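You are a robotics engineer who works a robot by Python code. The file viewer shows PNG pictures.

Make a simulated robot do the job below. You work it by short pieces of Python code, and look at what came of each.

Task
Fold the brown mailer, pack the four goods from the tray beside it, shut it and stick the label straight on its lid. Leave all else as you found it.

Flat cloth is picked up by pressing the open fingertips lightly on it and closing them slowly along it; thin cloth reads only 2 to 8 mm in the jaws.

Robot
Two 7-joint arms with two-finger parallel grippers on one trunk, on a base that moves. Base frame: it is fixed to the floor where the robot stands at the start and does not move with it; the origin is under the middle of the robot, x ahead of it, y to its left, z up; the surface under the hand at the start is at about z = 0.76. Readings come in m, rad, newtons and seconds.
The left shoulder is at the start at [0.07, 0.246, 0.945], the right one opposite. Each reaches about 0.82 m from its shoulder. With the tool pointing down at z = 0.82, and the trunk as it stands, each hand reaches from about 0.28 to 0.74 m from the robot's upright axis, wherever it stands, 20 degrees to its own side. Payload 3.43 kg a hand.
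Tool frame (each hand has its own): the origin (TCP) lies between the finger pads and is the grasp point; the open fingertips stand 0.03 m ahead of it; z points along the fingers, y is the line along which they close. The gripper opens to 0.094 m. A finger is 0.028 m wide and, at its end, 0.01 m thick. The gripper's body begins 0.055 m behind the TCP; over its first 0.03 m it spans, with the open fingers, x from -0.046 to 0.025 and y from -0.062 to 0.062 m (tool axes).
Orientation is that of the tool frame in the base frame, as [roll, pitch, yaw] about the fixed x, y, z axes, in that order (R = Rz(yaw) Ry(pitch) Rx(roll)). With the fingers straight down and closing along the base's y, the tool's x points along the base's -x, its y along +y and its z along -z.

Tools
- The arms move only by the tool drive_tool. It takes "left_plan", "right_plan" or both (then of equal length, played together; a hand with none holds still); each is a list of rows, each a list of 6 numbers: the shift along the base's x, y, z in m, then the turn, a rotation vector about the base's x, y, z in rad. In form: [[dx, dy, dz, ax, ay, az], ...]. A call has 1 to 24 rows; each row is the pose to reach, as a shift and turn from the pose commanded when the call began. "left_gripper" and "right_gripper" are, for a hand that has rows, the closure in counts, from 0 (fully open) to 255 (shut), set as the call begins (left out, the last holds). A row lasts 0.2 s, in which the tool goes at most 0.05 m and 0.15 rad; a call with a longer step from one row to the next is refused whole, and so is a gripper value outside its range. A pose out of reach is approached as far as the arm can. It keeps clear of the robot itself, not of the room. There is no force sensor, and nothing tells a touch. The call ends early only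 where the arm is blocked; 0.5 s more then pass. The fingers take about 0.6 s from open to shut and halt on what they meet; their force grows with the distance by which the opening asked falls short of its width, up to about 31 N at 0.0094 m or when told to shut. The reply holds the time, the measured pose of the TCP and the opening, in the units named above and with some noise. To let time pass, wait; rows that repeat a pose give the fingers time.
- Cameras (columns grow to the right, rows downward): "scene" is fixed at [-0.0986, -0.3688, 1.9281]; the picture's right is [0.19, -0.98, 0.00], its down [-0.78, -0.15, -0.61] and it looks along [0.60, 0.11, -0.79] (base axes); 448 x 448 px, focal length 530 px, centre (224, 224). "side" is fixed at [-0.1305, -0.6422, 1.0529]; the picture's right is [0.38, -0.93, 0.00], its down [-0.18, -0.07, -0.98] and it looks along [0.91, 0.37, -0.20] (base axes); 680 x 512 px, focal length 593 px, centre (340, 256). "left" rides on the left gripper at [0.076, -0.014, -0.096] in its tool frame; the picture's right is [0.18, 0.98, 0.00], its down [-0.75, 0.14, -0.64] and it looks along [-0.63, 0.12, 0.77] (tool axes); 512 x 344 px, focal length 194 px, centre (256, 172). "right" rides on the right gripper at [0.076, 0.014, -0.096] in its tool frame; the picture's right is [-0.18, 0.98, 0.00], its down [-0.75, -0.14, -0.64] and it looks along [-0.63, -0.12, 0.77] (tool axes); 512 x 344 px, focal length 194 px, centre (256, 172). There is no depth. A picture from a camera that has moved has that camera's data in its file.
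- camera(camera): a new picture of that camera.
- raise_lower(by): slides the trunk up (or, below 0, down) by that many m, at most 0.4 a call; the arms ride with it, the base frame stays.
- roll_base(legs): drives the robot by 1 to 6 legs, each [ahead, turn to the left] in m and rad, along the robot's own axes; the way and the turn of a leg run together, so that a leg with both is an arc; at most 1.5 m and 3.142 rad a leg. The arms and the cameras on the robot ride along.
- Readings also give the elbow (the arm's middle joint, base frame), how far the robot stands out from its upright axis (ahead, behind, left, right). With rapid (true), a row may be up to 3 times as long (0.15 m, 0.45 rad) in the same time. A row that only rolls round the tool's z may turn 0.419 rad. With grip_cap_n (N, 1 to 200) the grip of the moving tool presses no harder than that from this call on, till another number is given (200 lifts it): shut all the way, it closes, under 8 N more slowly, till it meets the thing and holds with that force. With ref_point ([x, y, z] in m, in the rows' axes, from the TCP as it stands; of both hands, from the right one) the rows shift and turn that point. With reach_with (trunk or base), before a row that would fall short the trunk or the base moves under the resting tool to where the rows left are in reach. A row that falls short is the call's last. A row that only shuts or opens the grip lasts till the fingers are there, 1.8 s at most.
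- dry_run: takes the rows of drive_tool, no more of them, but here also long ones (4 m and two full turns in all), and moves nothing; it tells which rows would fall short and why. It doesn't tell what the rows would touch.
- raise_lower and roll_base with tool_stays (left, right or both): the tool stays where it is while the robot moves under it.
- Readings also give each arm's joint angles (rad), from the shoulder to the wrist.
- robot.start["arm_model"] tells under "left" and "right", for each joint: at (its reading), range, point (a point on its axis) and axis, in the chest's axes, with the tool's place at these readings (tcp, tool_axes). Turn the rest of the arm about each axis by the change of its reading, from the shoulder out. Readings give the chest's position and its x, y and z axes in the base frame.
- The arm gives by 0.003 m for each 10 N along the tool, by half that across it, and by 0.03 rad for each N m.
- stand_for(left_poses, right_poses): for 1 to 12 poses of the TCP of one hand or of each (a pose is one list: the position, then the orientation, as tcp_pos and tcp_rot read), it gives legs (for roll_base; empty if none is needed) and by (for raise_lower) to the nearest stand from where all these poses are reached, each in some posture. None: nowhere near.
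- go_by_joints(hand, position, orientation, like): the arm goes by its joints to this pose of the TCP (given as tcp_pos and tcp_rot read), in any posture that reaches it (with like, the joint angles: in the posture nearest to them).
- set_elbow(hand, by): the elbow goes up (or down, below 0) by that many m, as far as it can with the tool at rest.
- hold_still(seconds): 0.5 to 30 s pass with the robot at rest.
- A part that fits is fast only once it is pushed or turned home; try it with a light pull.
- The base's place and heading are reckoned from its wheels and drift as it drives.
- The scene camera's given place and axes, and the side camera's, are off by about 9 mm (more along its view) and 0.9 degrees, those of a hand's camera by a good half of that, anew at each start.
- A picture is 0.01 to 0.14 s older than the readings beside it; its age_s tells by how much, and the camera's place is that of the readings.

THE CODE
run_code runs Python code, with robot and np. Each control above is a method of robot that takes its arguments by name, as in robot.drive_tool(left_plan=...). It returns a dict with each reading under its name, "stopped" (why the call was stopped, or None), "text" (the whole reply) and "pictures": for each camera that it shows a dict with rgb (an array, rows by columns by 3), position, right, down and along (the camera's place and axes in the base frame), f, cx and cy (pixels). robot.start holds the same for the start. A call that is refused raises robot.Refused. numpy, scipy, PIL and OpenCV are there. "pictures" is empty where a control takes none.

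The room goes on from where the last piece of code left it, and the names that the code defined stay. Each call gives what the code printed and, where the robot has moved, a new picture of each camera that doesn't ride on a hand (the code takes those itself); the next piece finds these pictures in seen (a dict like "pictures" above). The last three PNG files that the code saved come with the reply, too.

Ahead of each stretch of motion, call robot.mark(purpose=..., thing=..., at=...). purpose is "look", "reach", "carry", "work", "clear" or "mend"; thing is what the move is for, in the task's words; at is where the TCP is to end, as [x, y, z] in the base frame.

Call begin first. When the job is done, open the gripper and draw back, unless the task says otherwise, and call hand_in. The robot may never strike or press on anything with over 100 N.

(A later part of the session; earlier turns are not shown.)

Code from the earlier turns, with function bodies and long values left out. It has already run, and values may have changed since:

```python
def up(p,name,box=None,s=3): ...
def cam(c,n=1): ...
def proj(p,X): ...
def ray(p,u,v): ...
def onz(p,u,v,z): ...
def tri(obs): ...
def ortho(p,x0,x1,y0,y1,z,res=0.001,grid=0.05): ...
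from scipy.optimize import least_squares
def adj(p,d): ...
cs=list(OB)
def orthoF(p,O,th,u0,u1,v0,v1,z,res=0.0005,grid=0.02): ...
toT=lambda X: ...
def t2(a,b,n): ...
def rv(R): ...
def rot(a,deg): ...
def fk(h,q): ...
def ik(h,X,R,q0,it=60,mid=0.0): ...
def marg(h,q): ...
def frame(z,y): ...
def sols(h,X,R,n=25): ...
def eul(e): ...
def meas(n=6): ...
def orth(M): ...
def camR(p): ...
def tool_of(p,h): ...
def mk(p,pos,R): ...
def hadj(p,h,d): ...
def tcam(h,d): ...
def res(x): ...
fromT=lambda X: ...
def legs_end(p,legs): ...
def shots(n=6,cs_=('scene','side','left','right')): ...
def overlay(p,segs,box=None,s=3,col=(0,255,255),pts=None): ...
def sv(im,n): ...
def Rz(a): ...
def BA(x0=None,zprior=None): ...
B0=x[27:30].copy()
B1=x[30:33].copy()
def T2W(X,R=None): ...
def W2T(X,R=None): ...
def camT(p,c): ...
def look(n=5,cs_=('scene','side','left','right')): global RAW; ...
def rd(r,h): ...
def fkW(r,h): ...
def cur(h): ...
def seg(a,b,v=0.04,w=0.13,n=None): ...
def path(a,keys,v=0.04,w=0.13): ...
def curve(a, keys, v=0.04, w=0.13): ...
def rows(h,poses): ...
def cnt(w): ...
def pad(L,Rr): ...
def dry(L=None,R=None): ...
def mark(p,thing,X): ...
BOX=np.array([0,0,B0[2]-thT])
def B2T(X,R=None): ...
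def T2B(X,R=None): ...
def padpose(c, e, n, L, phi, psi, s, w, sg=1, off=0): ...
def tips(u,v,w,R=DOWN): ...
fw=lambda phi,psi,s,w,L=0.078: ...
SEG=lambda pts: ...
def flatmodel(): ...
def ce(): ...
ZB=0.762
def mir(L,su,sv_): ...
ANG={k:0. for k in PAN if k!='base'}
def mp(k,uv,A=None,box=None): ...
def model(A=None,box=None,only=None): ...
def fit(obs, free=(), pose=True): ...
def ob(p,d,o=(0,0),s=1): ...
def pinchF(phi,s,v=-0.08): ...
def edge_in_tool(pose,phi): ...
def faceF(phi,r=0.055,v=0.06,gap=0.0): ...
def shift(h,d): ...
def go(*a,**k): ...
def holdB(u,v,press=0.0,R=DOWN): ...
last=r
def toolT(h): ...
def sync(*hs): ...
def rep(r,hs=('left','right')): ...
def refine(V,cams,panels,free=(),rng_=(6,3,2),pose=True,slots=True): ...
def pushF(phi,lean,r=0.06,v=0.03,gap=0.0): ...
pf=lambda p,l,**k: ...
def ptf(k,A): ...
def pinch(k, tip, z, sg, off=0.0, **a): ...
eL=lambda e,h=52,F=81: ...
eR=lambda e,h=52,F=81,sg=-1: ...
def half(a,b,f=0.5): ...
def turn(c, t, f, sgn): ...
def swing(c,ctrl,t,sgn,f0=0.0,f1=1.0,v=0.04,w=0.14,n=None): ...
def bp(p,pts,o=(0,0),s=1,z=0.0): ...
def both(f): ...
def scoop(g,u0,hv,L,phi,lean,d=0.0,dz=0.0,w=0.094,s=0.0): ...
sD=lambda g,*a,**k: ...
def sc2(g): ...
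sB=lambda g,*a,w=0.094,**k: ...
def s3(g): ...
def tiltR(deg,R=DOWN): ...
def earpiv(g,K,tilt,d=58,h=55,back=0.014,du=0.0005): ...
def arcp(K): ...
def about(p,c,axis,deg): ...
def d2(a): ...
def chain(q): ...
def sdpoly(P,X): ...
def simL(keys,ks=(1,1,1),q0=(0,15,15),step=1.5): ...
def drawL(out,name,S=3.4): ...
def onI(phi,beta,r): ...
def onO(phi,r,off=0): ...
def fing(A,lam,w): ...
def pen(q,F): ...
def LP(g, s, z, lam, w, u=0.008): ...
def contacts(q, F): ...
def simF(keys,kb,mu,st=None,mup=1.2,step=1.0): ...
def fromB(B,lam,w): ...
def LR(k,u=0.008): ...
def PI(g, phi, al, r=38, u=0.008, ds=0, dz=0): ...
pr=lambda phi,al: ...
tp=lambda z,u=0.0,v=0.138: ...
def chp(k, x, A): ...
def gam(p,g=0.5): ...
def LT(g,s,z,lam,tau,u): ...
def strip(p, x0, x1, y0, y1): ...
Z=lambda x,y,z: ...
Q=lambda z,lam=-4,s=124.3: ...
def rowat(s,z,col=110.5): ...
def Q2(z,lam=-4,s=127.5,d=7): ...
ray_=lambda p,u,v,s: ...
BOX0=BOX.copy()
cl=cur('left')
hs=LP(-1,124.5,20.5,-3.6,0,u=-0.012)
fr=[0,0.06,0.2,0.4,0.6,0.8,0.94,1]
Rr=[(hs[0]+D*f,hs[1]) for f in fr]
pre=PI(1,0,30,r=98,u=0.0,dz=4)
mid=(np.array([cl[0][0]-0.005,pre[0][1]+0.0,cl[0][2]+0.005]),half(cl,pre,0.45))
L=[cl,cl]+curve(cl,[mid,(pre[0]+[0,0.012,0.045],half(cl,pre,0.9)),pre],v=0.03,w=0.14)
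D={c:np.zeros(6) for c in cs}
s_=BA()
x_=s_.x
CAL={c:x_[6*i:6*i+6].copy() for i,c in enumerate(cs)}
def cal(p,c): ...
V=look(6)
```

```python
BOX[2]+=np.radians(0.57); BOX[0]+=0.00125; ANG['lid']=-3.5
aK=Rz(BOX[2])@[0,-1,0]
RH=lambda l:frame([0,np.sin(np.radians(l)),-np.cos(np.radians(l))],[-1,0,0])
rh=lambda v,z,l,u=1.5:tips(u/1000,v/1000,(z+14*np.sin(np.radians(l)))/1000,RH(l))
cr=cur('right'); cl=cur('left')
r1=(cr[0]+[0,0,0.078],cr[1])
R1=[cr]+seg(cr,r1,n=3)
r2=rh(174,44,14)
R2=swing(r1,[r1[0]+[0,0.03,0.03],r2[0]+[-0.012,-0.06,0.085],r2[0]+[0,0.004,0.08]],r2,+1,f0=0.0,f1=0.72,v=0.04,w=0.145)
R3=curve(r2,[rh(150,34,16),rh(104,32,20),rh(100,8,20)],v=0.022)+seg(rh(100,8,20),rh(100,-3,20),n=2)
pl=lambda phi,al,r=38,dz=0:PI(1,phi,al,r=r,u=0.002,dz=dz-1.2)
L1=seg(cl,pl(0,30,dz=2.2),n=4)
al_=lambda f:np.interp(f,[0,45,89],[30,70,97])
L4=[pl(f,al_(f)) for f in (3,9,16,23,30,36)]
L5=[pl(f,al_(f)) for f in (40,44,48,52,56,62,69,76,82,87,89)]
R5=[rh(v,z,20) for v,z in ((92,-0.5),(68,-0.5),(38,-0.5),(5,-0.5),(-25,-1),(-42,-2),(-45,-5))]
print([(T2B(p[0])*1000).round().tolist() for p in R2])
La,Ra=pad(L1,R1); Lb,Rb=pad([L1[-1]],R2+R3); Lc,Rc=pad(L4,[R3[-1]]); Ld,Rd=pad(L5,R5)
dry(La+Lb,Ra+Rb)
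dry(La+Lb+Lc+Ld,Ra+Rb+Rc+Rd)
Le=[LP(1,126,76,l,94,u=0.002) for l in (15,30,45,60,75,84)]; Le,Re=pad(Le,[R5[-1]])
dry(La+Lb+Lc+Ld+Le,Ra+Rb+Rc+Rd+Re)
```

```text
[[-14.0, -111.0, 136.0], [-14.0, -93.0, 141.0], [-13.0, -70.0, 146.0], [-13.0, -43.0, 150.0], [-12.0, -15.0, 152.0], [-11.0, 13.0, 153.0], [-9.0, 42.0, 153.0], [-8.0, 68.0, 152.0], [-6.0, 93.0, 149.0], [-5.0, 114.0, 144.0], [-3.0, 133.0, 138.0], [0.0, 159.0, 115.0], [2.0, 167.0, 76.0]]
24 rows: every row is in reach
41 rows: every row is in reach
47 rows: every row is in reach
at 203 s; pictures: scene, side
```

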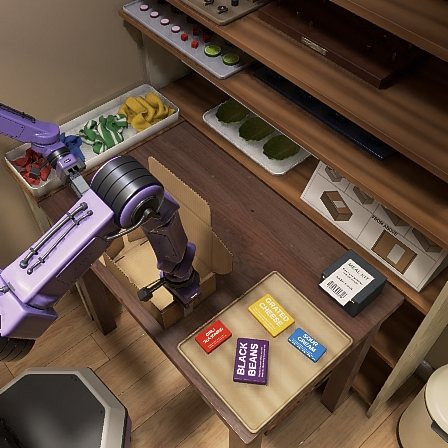

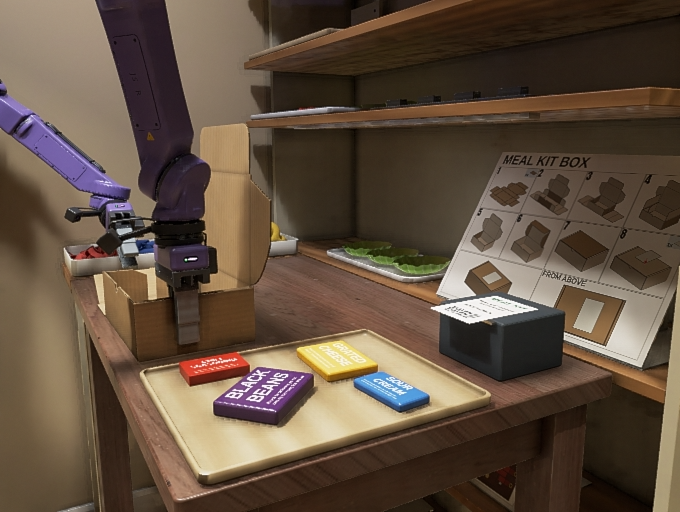

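```python
r2=rh(177,44,14); r2u=rh(177,75,14)
R2=swing(r1,[r1[0]+[0,0.03,0.03],r2[0]+[-0.012,-0.04,0.08],r2u[0]+[0,0.002,0.04]],r2u,+1,f0=0.0,f1=0.8,v=0.04,w=0.145)+seg(r2u,r2,n=2)
mark('reach','left side wall of the mailer',L1[-1][0])
go(L1,None,lw=0.020,quiet=True)
go([L1[-1]],R1,lw=0,rw=0.034,quiet=True); print(last['left_width'])
mark('reach','left ears of the mailer',r2[0])
go(None,R2,rw=0.012)
V=look(6)
sv(overlay(V['side'],model(),(60,110,380,390),3.5),'d.png'); sv(overlay(V['left'],model(),None,2.2),'l.png'); sv(overlay(V['right'],model(),None,2.2),'r.png')
```

```text
0.0064
t 210.1 chest z 1.1951
left: B[ -0.6 269.3  35. ] err[-2.6  0.1 -0.3] rd[-1.9 -0.7  0.1] deg[ 0.2  0.2 -0. ] w=0.0064 q=[1.34, 0.83, 0.97, 1.44, 0.16, -0.89, -0.37] elb=[-0.25  0.43  1.13]
right: B[ -0.2 168.9  74.9] err[-1.7 -0.9 -1.6] rd[-2.2  0.9 -2.1] deg[-0.3 -0.2  0. ] w=0.0117 q=[1.82, -0.03, 0.75, 1.5, -0.86, -0.66, -0.21] elb=[-0.13 -0.23  1.25]
at 210 s; pictures: scene, side, d.png, l.png, r.png
```

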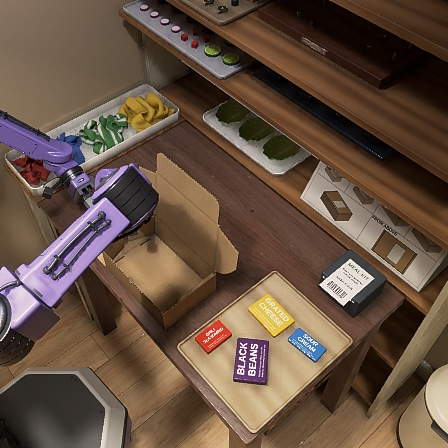

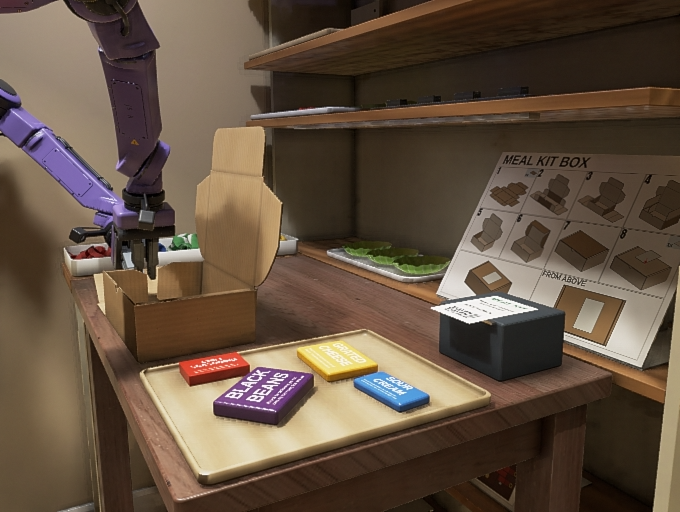

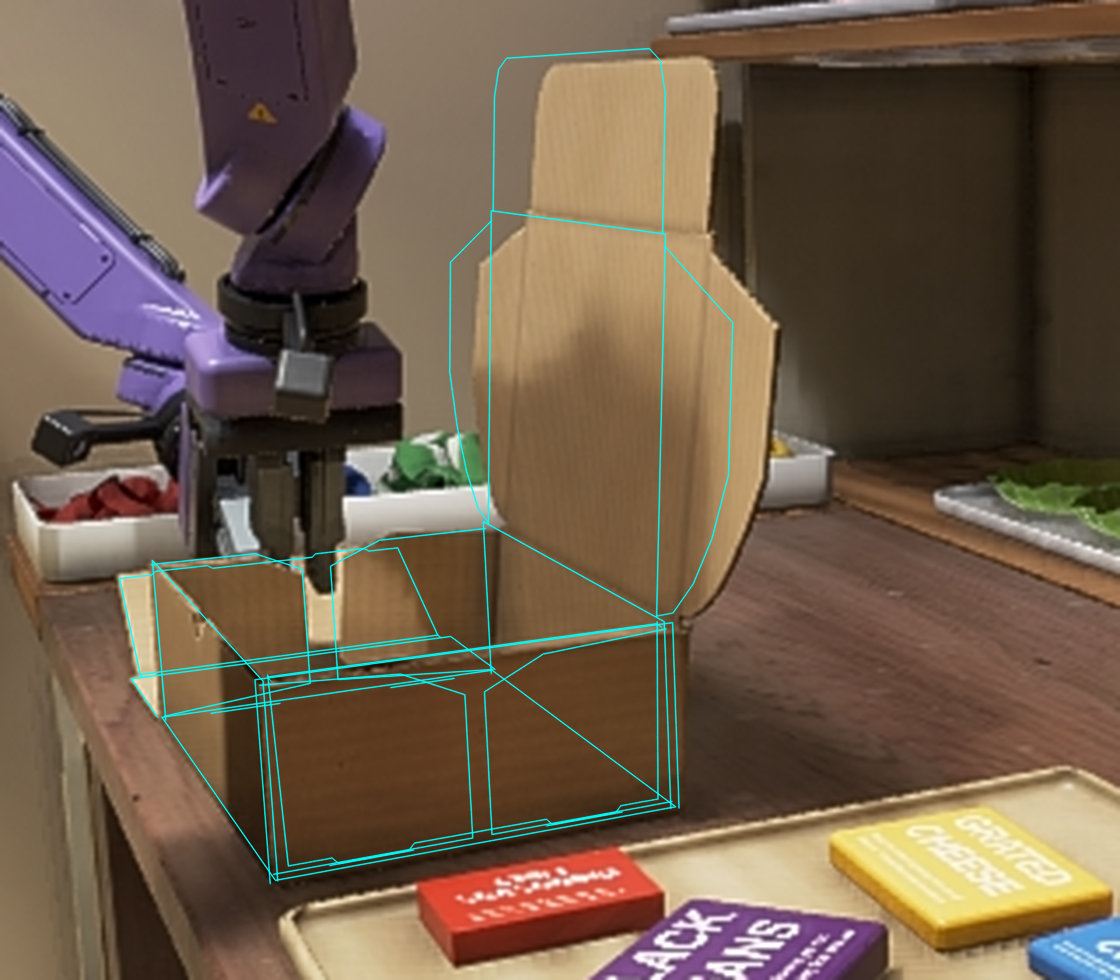

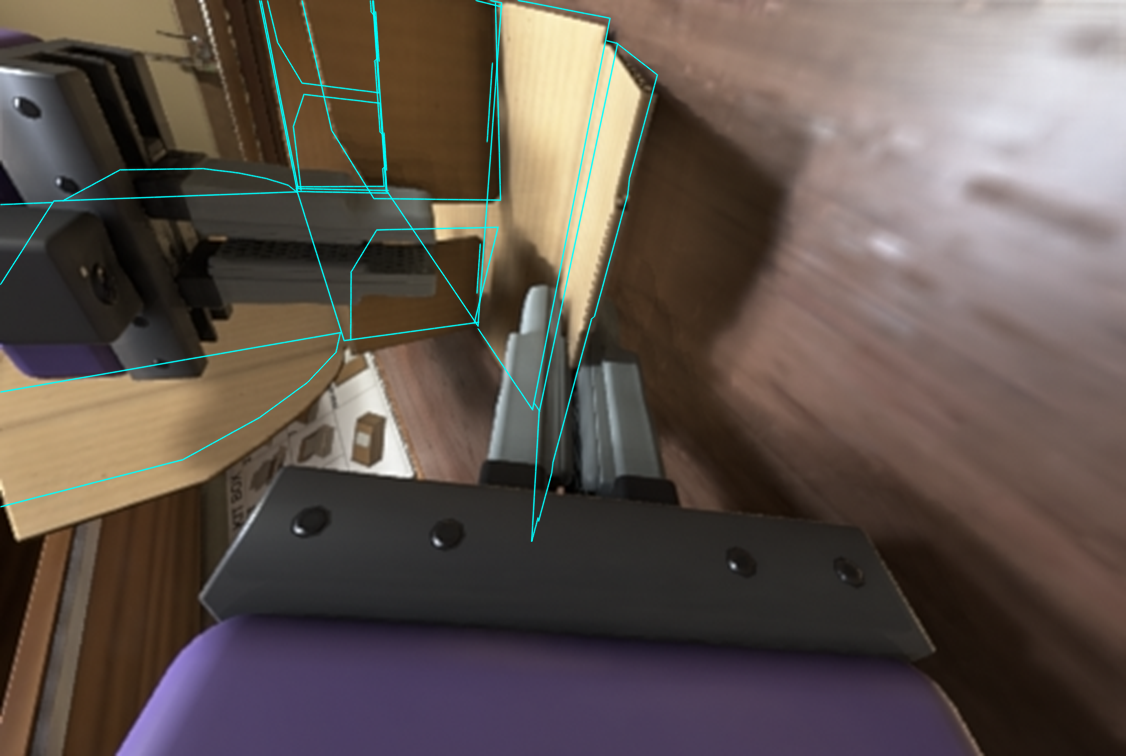

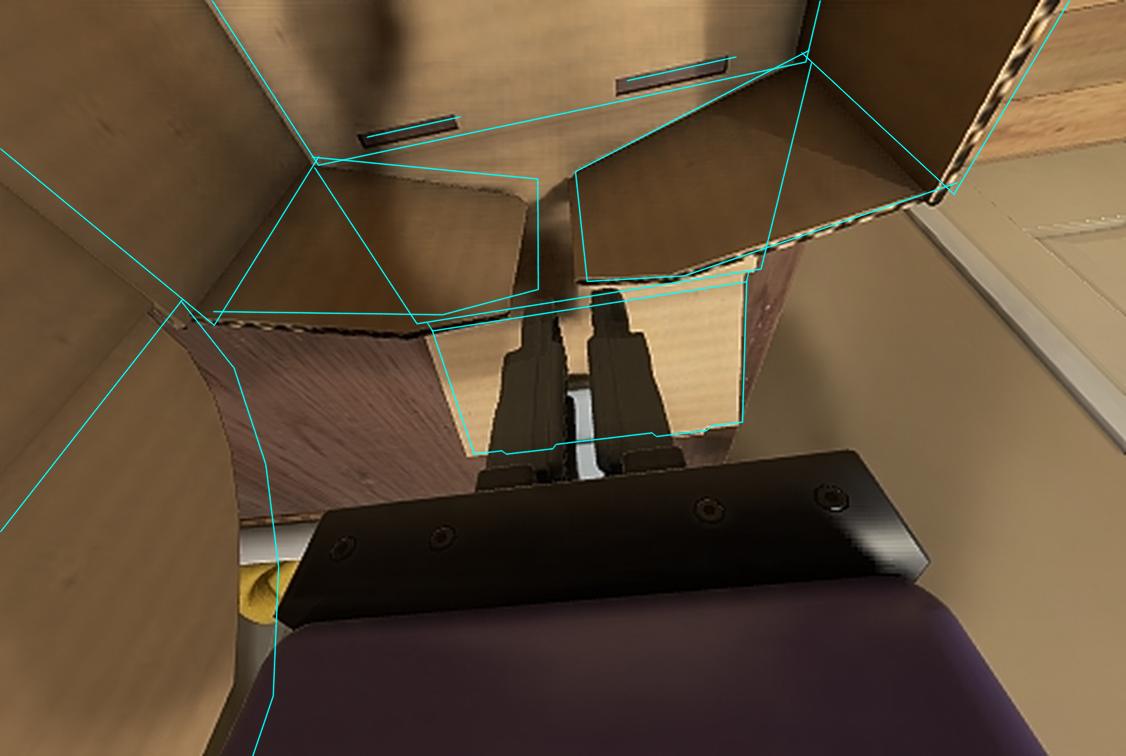

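```python
ANG.update(K=85.5,lid=-6,eKL=71)
rh=lambda v,z,l,u=5:tips(u/1000,v/1000,(z+14*np.sin(np.radians(l)))/1000,RH(l))
R3=curve(cur('right'),[rh(150,36,16),rh(104,34,20),rh(100,9,20)],v=0.022)+seg(rh(100,9,20),rh(100,-2.5,20),n=2)
mark('work','left ears of the mailer: hold them in',R3[-1][0])
go(None,R3,rw=0.016)
V=look(6)
up(V['side'],'d.png',(60,150,330,390),4); sv(overlay(V['left'],model(only=['oL','bL','iL']),None,2.2),'l.png'); sv(overlay(V['right'],model(only=['base','oL']),None,2.2),'r.png')
```

```text
t 211.8 chest z 1.1949
left: B[ -2.1 269.8  35.7] err[-4.2  0.6  0.3] rd[-2.4 -0.6 -0.4] deg[0.4 0.1 0.1] w=0.0064 q=[1.34, 0.83, 0.97, 1.43, 0.16, -0.89, -0.37] elb=[-0.25  0.43  1.13]
right: B[ 2.  89.2 32.6] err[-3.  -0.6  2.1] rd[-2.2 -0.6  2.9] deg[-0.1 -0.1  0. ] w=0.0156 q=[1.74, 0.22, 0.68, 1.61, -0.97, -0.47, -0.43] elb=[-0.13 -0.3   1.22]
at 212 s; pictures: scene, side, d.png, l.png, r.png
```

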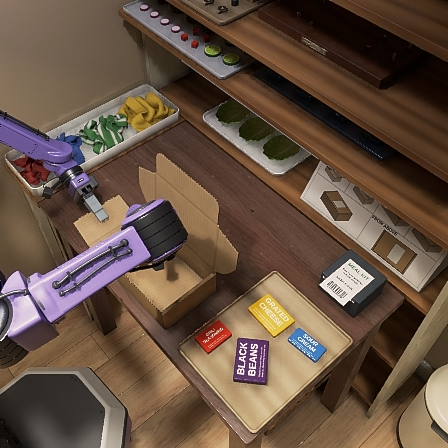

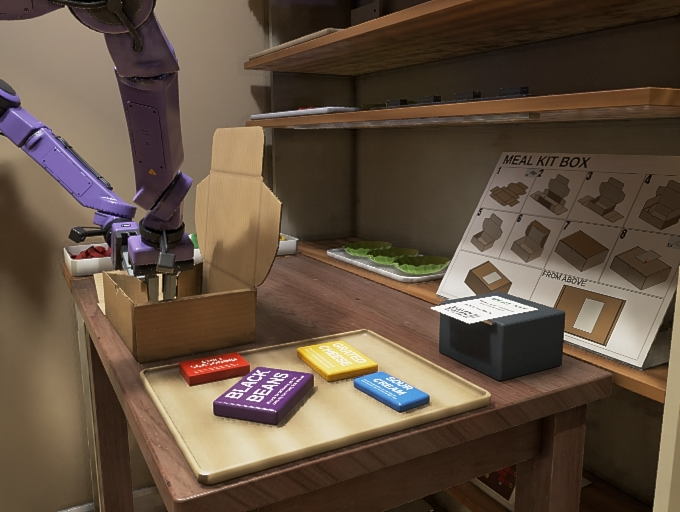

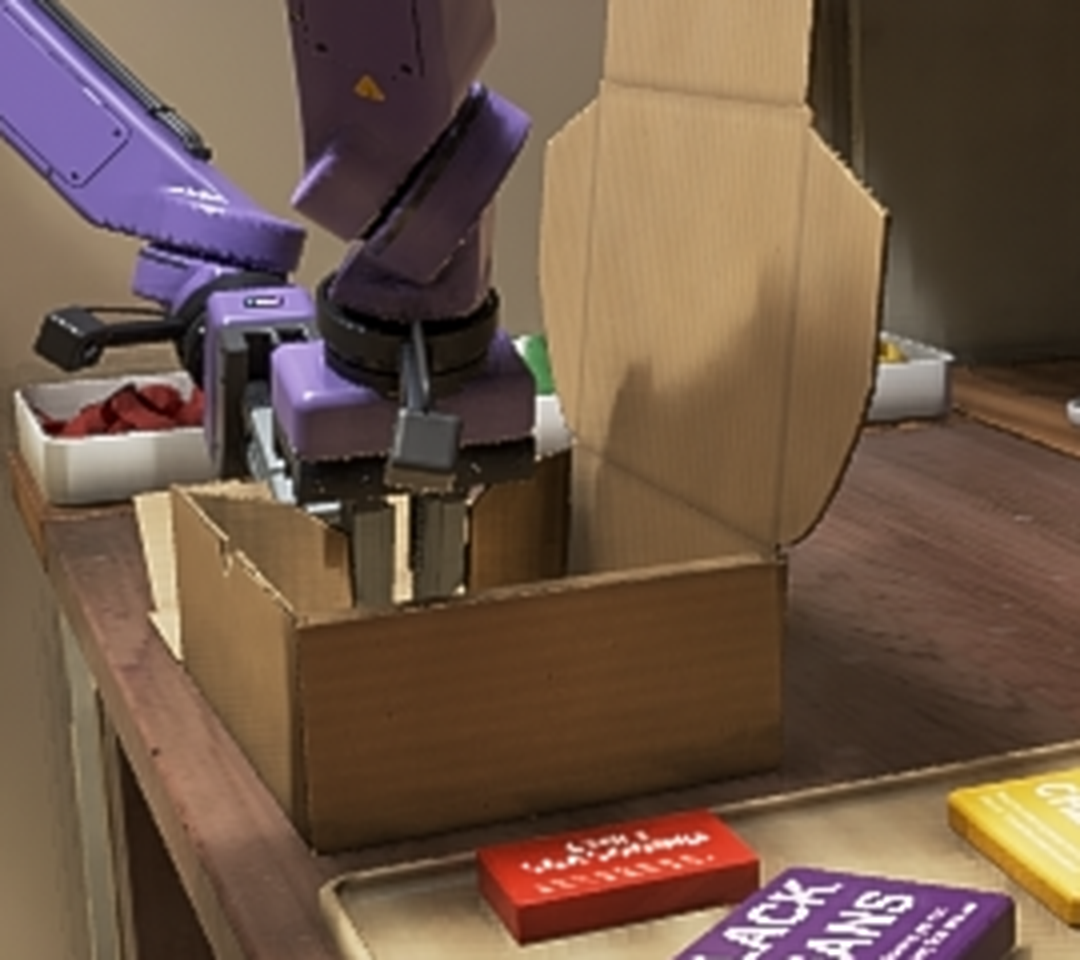

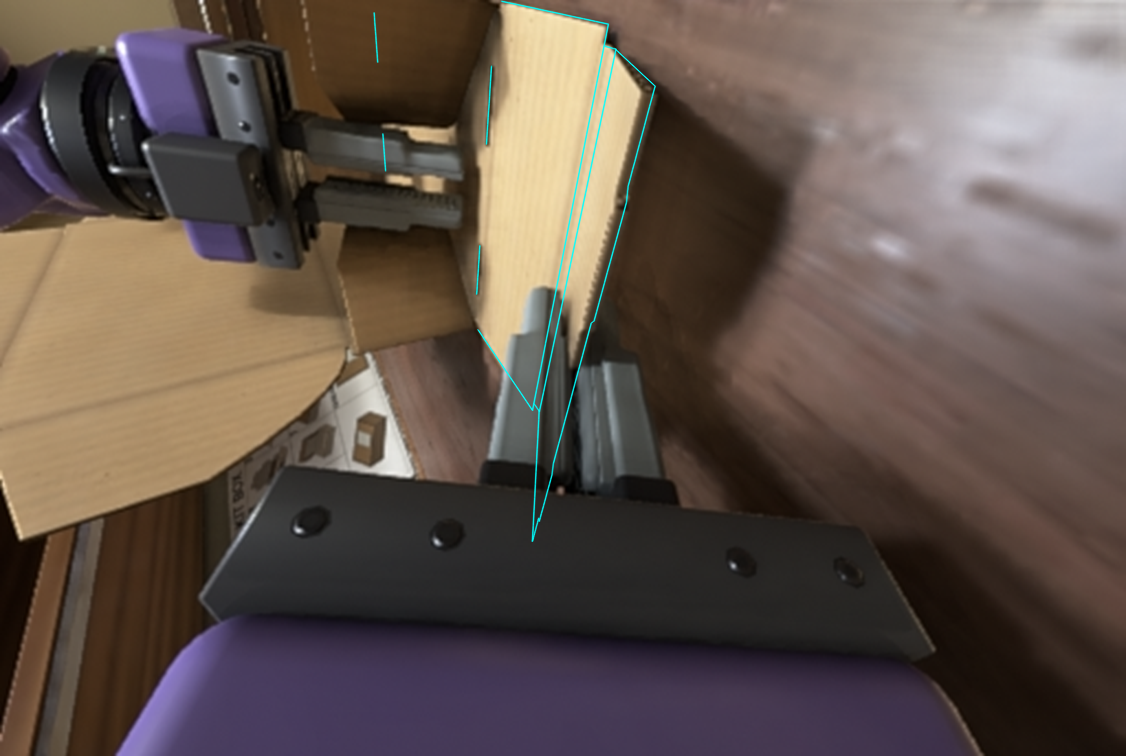

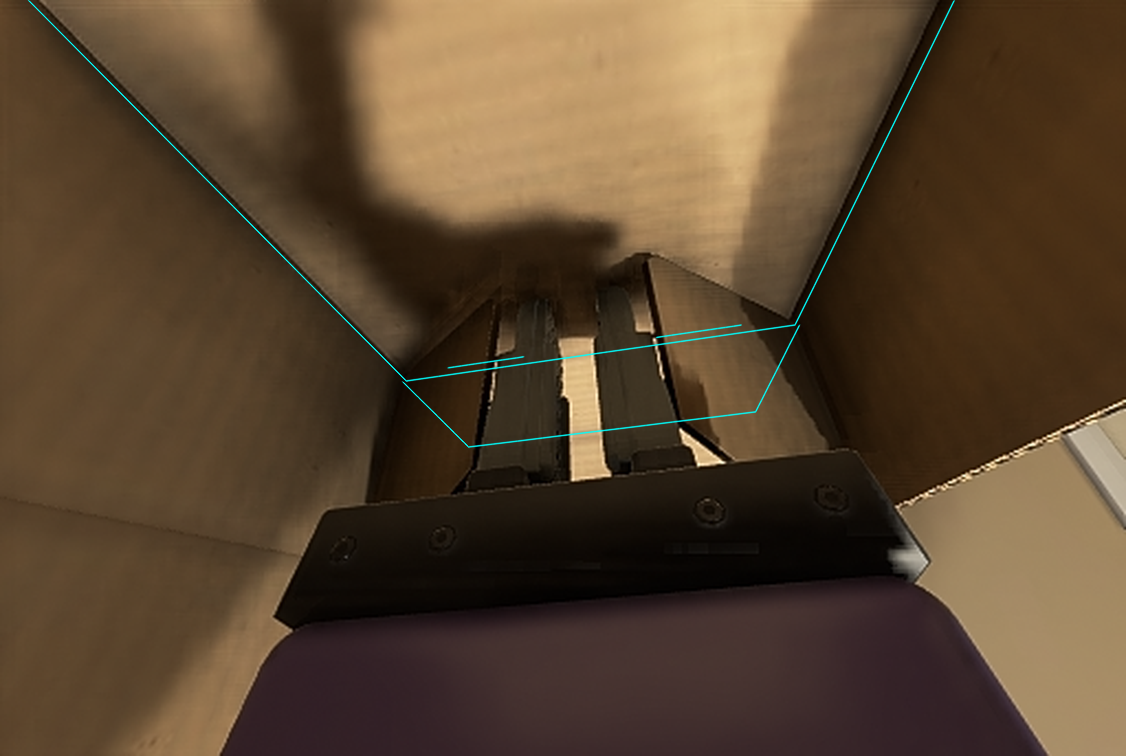

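```python
L4=[pl(f,al_(f)) for f in (3,9,16,23,30,36)]
L5=[pl(f,al_(f)) for f in (41,45,48,51,54,57,60)]
R5=[rh(v,z,l) for v,z,l in ((94,-1,19),(74,-0.5,18),(46,-0.5,16),(14,-0.5,15),(-16,-1,14),(-33,-2,14),(-36,-4,14))]
mark('work','left side wall of the mailer',pl(89,97)[0])
go(L4+L5,[cur('right')]*len(L4)+R5)
V=look(6); ANG.update(oL=60,bL=9.6,iL=9.6,eFL=88,eKL=86)
sv(overlay(V['side'],model(only=['base','oL','bL','iL']),(60,150,330,390),4),'d.png'); sv(overlay(V['left'],model(only=['base','oL','bL','iL']),None,2.2),'l.png'); sv(overlay(V['right'],model(only=['base','oL']),None,2.2),'r.png')
```

```text
t 214.8 chest z 1.1948
left: B[ -4.  177.2 134.8] err[-6.  -2.2 -4.5] rd[-5.  -2.7 -3. ] deg[-0.5 -0.   0.6] w=0.0071 q=[2.24, -0.01, 0.42, 1.8, -0.16, -0.52, 0.63] elb=[-0.2   0.22  1.35]
right: B[  4.5 -37.4  37.9] err[-0.7  5.8  9.4] rd[-0.7  8.2  9.6] deg[ 1.1 -0.1 -0.2] w=0.0159 q=[1.84, 0.5, 0.55, 1.76, -1.02, -0.52, -0.57] elb=[-0.15 -0.38  1.24]
at 215 s; pictures: scene, side, d.png, l.png, r.png
```

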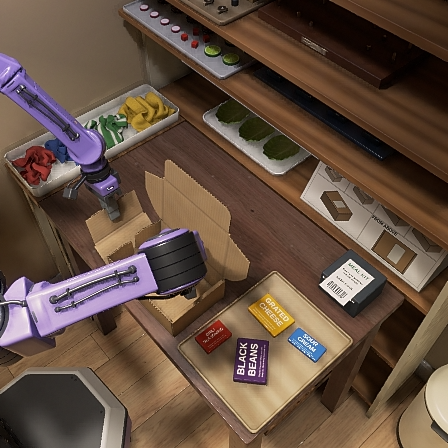

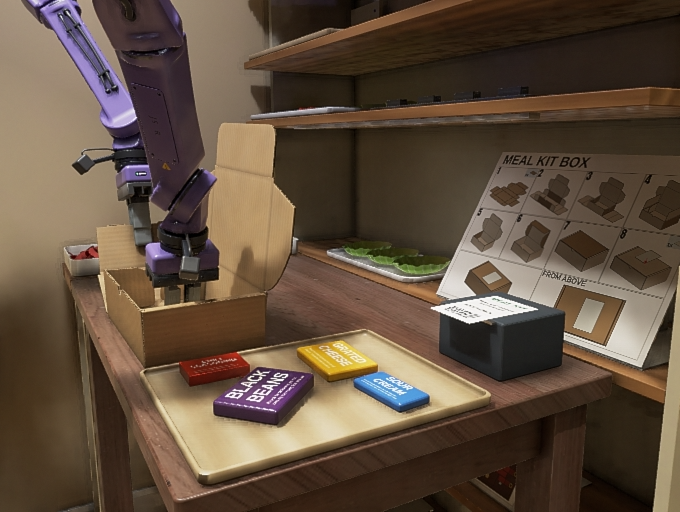

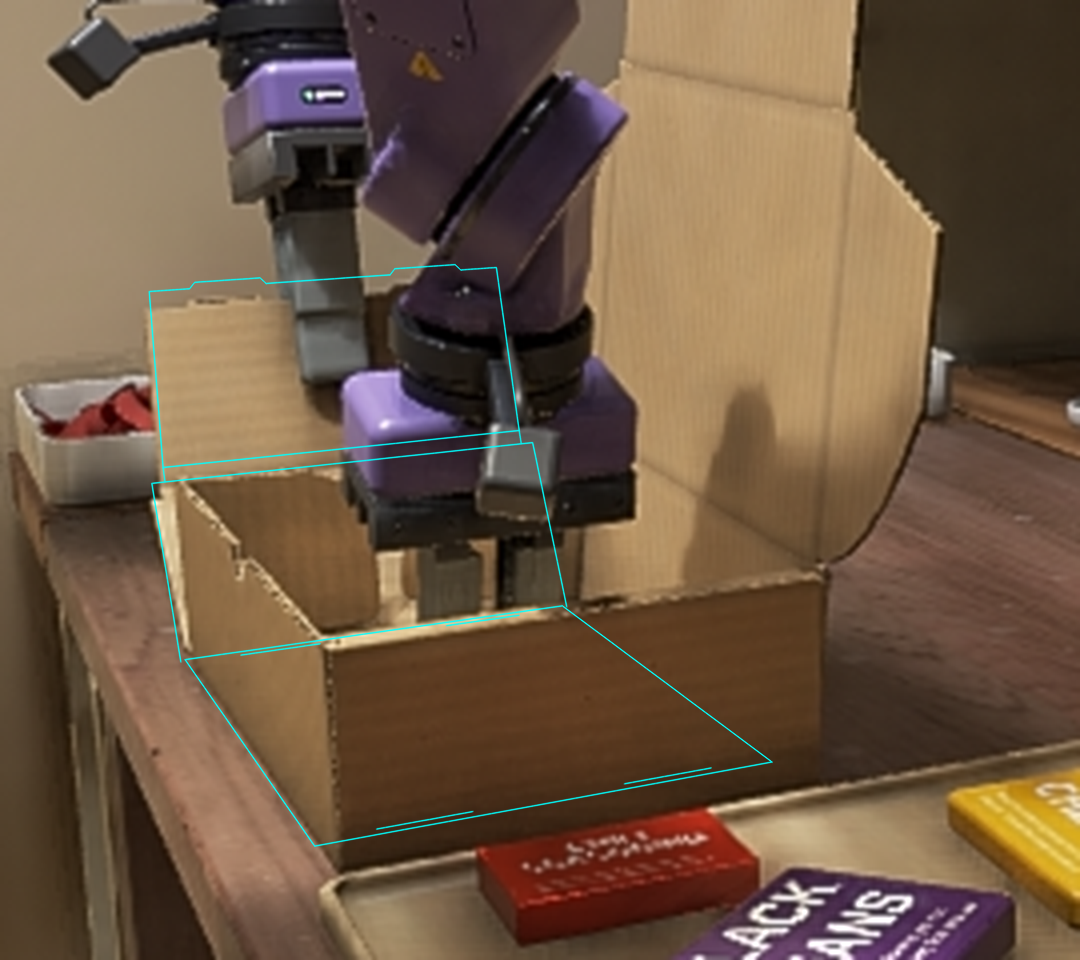

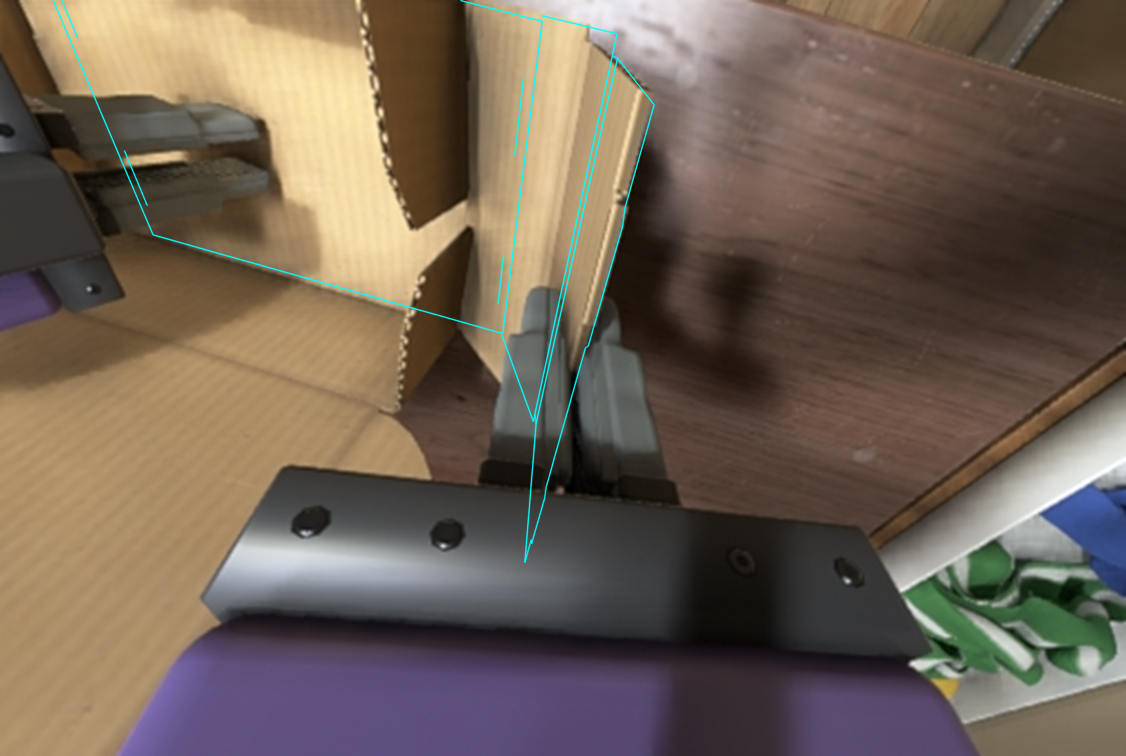

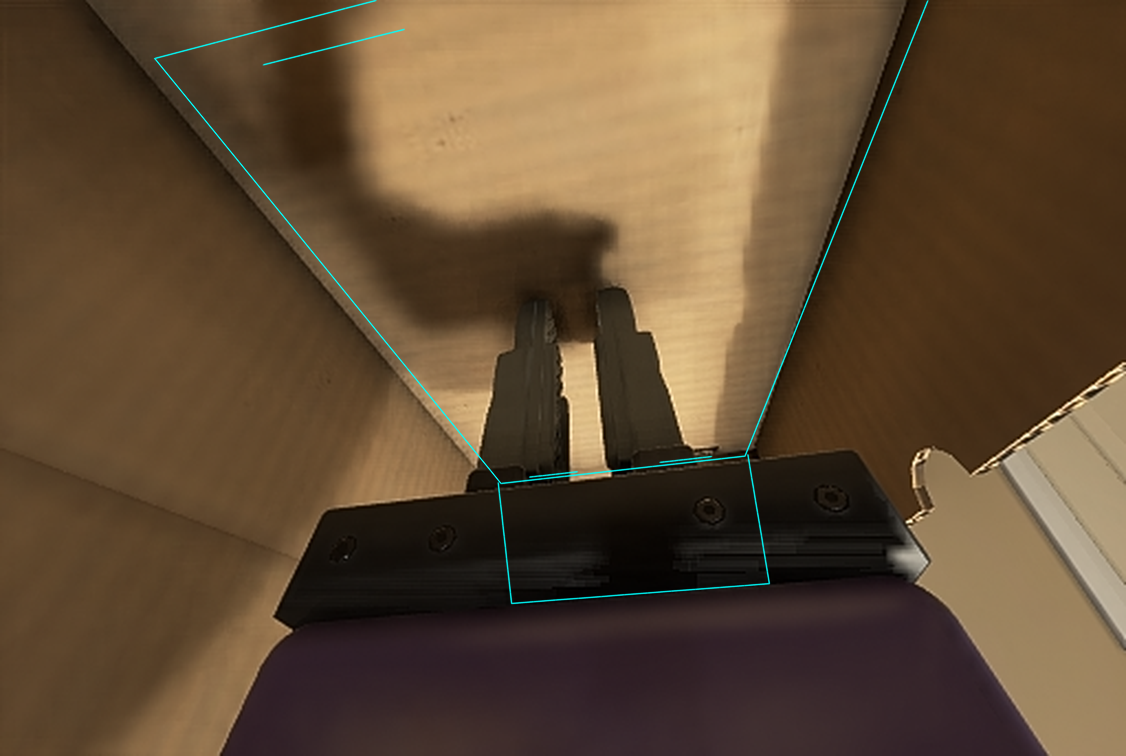

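```python
ps,pL,pR=V['side'],V['left'],V['right']
S_=lambda x,y:np.array([60+x/4-0.37,150+y/4-0.37]); H_=lambda x,y:np.array([x/2.2-0.27,y/2.2-0.27])
obs=[(ps,'oR',(-82.3,-124.5),S_(340,866)),(ps,'oR',(82.3,-124.5),S_(822,786)),(ps,'oR',(-82.3,-204),S_(330,646)),(ps,'oR',(82.3,-204),S_(823,572)),(ps,'base',(-80.5,122),S_(190,650)),
 (pL,'oL',(82.3,124.5),H_(461,328)),(pL,'oL',(-82.3,204),H_(587,25)),(pL,'iL',(-77,210.5),H_(591,41)),(pL,'iL',(-74.6,286),H_(646,92)),(ps,'iL',(-74.6,286),S_(149,309))]
def res_(x):
    A=dict(ANG); A.update(oL=x[4],bL=x[5],iL=x[6]); out=[]
    for p_,k_,uv,px in obs:
        X=mp(k_,uv,A,np.array([0,0,0.]))[0]-[0,0,ZB]; c_=np.array([0,-0.126,-0.0025]); X=rot([1,0,0],x[3])@(X-c_)+c_
        out.append(proj(p_,Rz(x[2])@X+[x[0],x[1],ZB])-px)
    return np.r_[np.concatenate(out),(x[5]-x[6])*0.03]
s_=least_squares(res_,np.r_[BOX,0,45,15,15],x_scale=[.001,.001,.01,1,1,1,1],loss='soft_l1'); x_=s_.x
print(BOX,x_.round(4),np.degrees(x_[2]),s_.fun.round(1))
print('tray corner px',S_(325,888))
up(V['scene'],'s.png',(130,250,260,370),8)
up(V['left'],'l.png',(150,0,330,200),5)
```

```text
[-0.03567417 -0.12087568  0.02111432] [-3.26000e-02 -1.48200e-01  3.84000e-02  2.49700e+00  3.99192e+01
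  1.74865e+01  1.38398e+01] 2.202020293794956 [ 1.1  2.6 -1.2 -0.7 -0.1 -1.6 -2.1 -0.9  2.1  1.  -1.3  2.6  0.1 -0.7
 -0.2  3.   0.1 -0.5  0.2 -0.2  0.1]
tray corner px [140.88 371.63]
at 215 s; pictures: s.png, l.png
```

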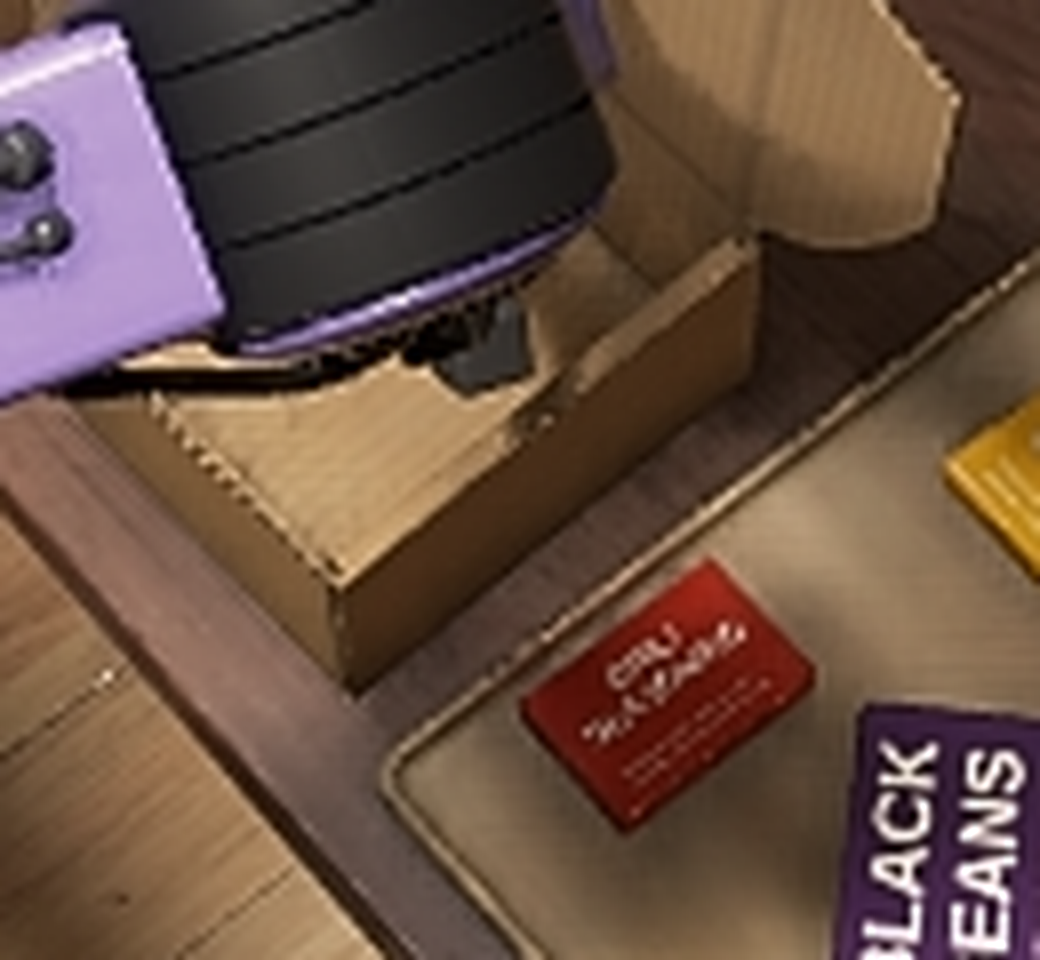

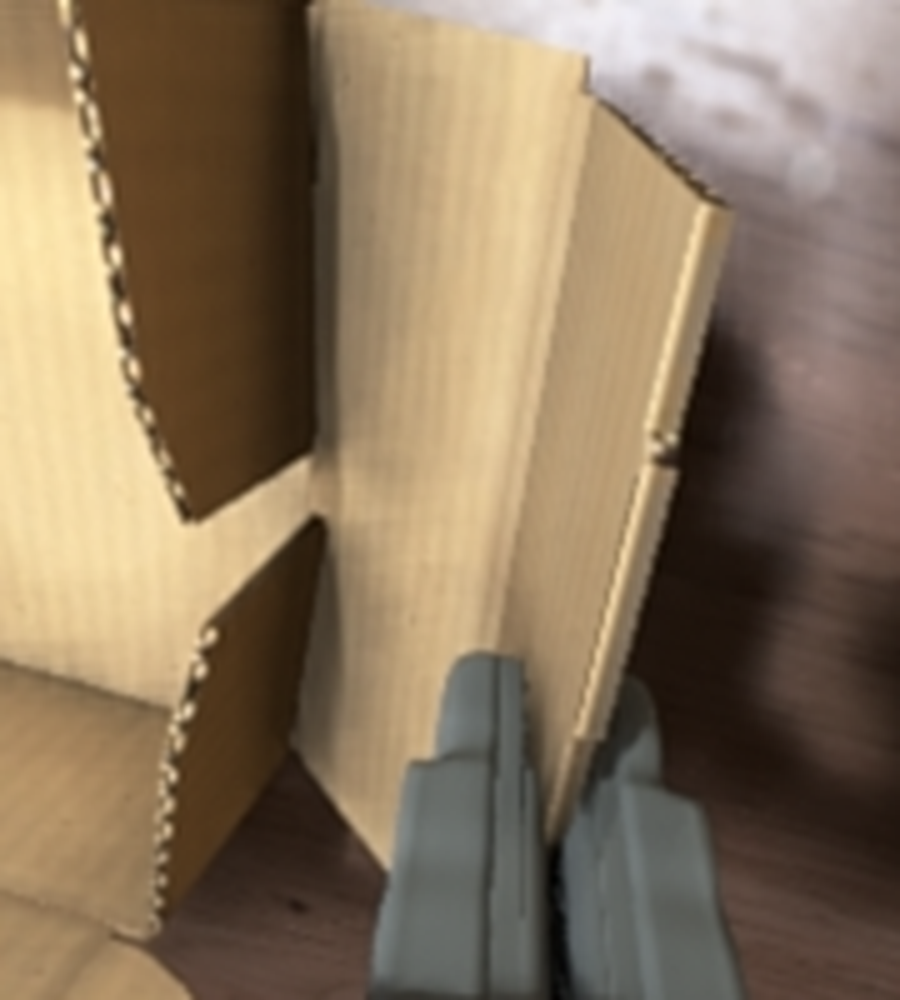

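```python
cr=cur('right'); Rhold=(cr[0]+Rz(BOX[2])@[0,0.006,0],cr[1])
BOX[:]=x_[:3]; aK=Rz(BOX[2])@[0,-1,0]
C_=chain((x_[4],x_[5],x_[6])); t_=np.radians(x_[3]); c_=np.array([-126,-2.5]); Rm=np.array([[np.cos(t_),-np.sin(t_)],[np.sin(t_),np.cos(t_)]])
h2=Rm@(C_[2]-c_)+c_; X,R=toolT('left'); tipB=T2B(X+0.03*R[:,2])*1000
print(h2,tipB,(tipB[1:]-h2)@d2(73.7),(tipB[1:]-h2)@d2(163.7))
rn=float((tipB[1:]-h2)@d2(73.7)); un=tipB[0]/1000+0.003
pl=lambda phi,al,r=rn,dz=0,ds=0:PI(1,phi,al,r=r,u=un,dz=dz,ds=ds)
print(T2B(cur('left')[0])*1000,[ (T2B(pl(f,a)[0])*1000).round(1) for f,a in ((48,77),(55,81),(62,84))])
L5=[pl(f,a) for f,a in ((49,77),(56,81),(63,84),(70,88),(76,91),(81,93),(84,94))]
go(L5,[Rhold])
V=look(6); ANG.update(oL=84,bL=5,iL=5,eFL=89,eKL=89)
sv(overlay(V['side'],model(only=['base','oL','bL','iL']),(60,150,330,390),4),'d.png'); sv(overlay(V['left'],model(only=['base','oL','bL','iL','eFL','eKL']),(130,0,380,250),4),'l.png')
```

```text
[186.25402127  68.83335819] [ -3.03500214 198.75729074 105.39185324] 38.598288505162806 -1.7399517131807212
[  3.08080589 206.62408955 139.25947793] [array([ -0. , 196.2, 130.4]), array([ -0. , 183.3, 137.6]), array([ -0. , 171. , 143.4])]
t 217.5 chest z 1.1959
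left: B[ -3.1 127.4 152.6] err[-3.  -0.9 -0.1] rd[-3.  -0.2 -0.4] deg[0.6 0.2 0.1] w=0.0063 q=[2.11, -0.15, 0.7, 1.55, -0.53, -1.02, 1.38] elb=[-0.19  0.18  1.32]
right: B[ 1.3 -9.6 32.5] err[-1.   0.3  4. ] rd[-0.6  0.4  4.7] deg[ 0.  -0.3  0. ] w=0.0159 q=[1.84, 0.48, 0.54, 1.75, -1.03, -0.52, -0.55] elb=[-0.14 -0.38  1.24]
at 217 s; pictures: scene, side, d.png, l.png
```

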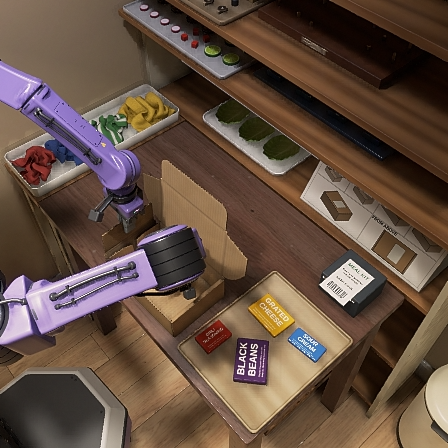

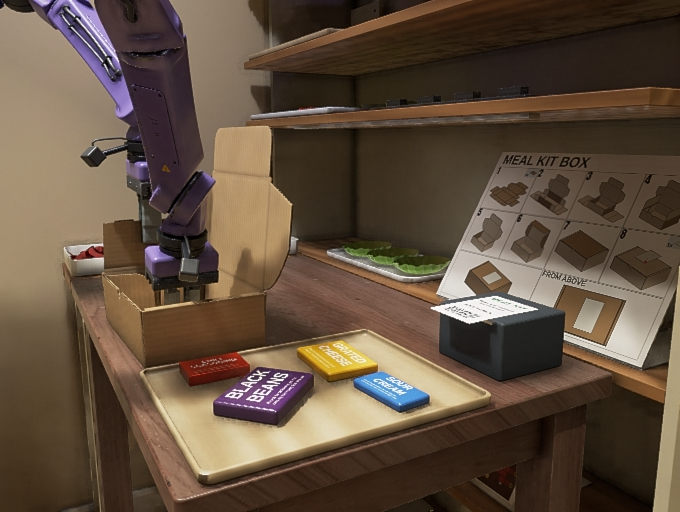

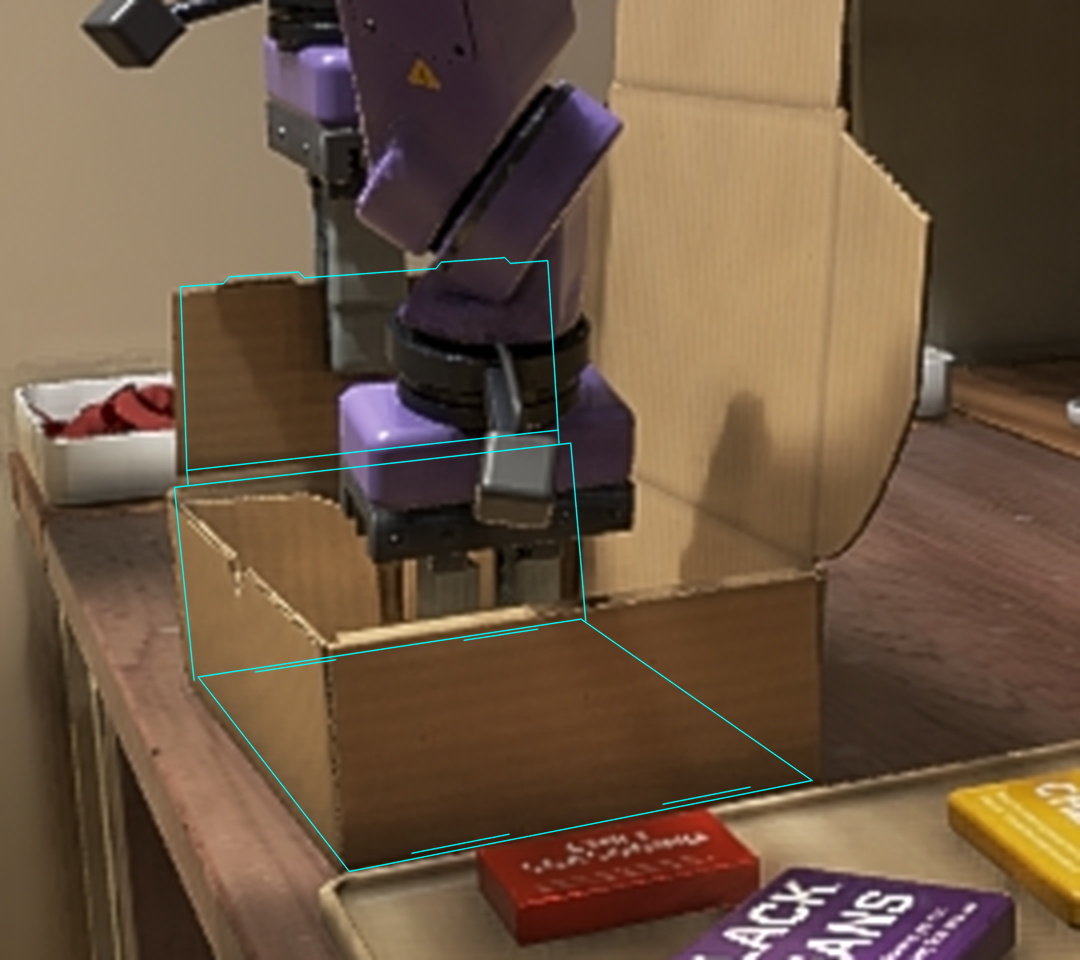

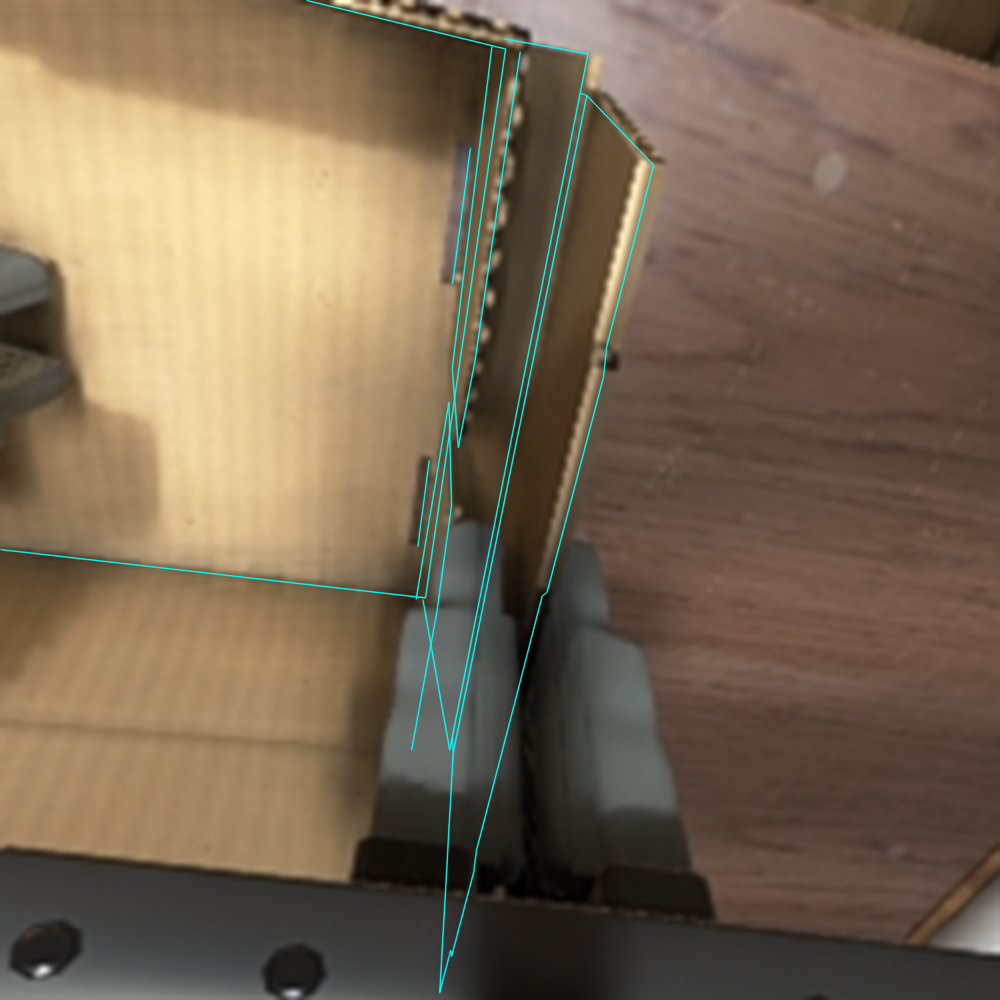

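```python
BOX[:2]+=(Rz(BOX[2])@[0,-0.0015,0])[:2]
LL=lambda s,z,lam,w,u=0.0015:LP(1,s,z,lam,w,u=u)
a1=[LL(130.5,z,-3,11) for z in (121,106,91,81,79)]
a2=[LL(130,77.5,4.5,45),LL(129.7,74.5,12,55),LL(129.5,72,20,55)]
a3=[LL(129.5,72,l,94) for l in (27,35,43,51,59,67,74,80)]
rr=[cur('right')]
dry(a1+a2+a3+[LL(127.5,62,l,48) for l in (70,50,30,15,5)]+[LL(128,35,5,48)],rr)
mark('work','left side wall of the mailer: roll it over',a3[-1][0])
go(a1,None,lw=0.011,quiet=True)
go(a2,None,lw=0.055)
V=look(6); ANG.update(oL=87,bL=12,iL=12)
sv(overlay(V['side'],model(only=['base','oL','bL','iL']),(60,150,330,390),4),'d.png'); sv(overlay(V['left'],model(only=['base','oL','bL','iL']),(110,0,380,250),4),'l.png')
```

```text
22 rows: every row is in reach
t 220.2 chest z 1.1955
left: B[ -2.7 116.4 115.6] err[-4.2  2.3  6. ] rd[-3.4  0.7  7.8] deg[ 0.2 -0.5  0.4] w=0.0546 q=[1.93, 0.11, 0.74, 1.66, -0.76, -0.58, 1.14] elb=[-0.17  0.25  1.28]
right: B[-0.5 -8.6 32.8] err[-2.8 -0.2  4.3] rd[-2.4  0.2  4.5] deg[-0.2 -0.4  0.1] w=0.0154 q=[1.84, 0.47, 0.54, 1.75, -1.04, -0.51, -0.54] elb=[-0.14 -0.37  1.24]
at 220 s; pictures: scene, side, d.png, l.png
```

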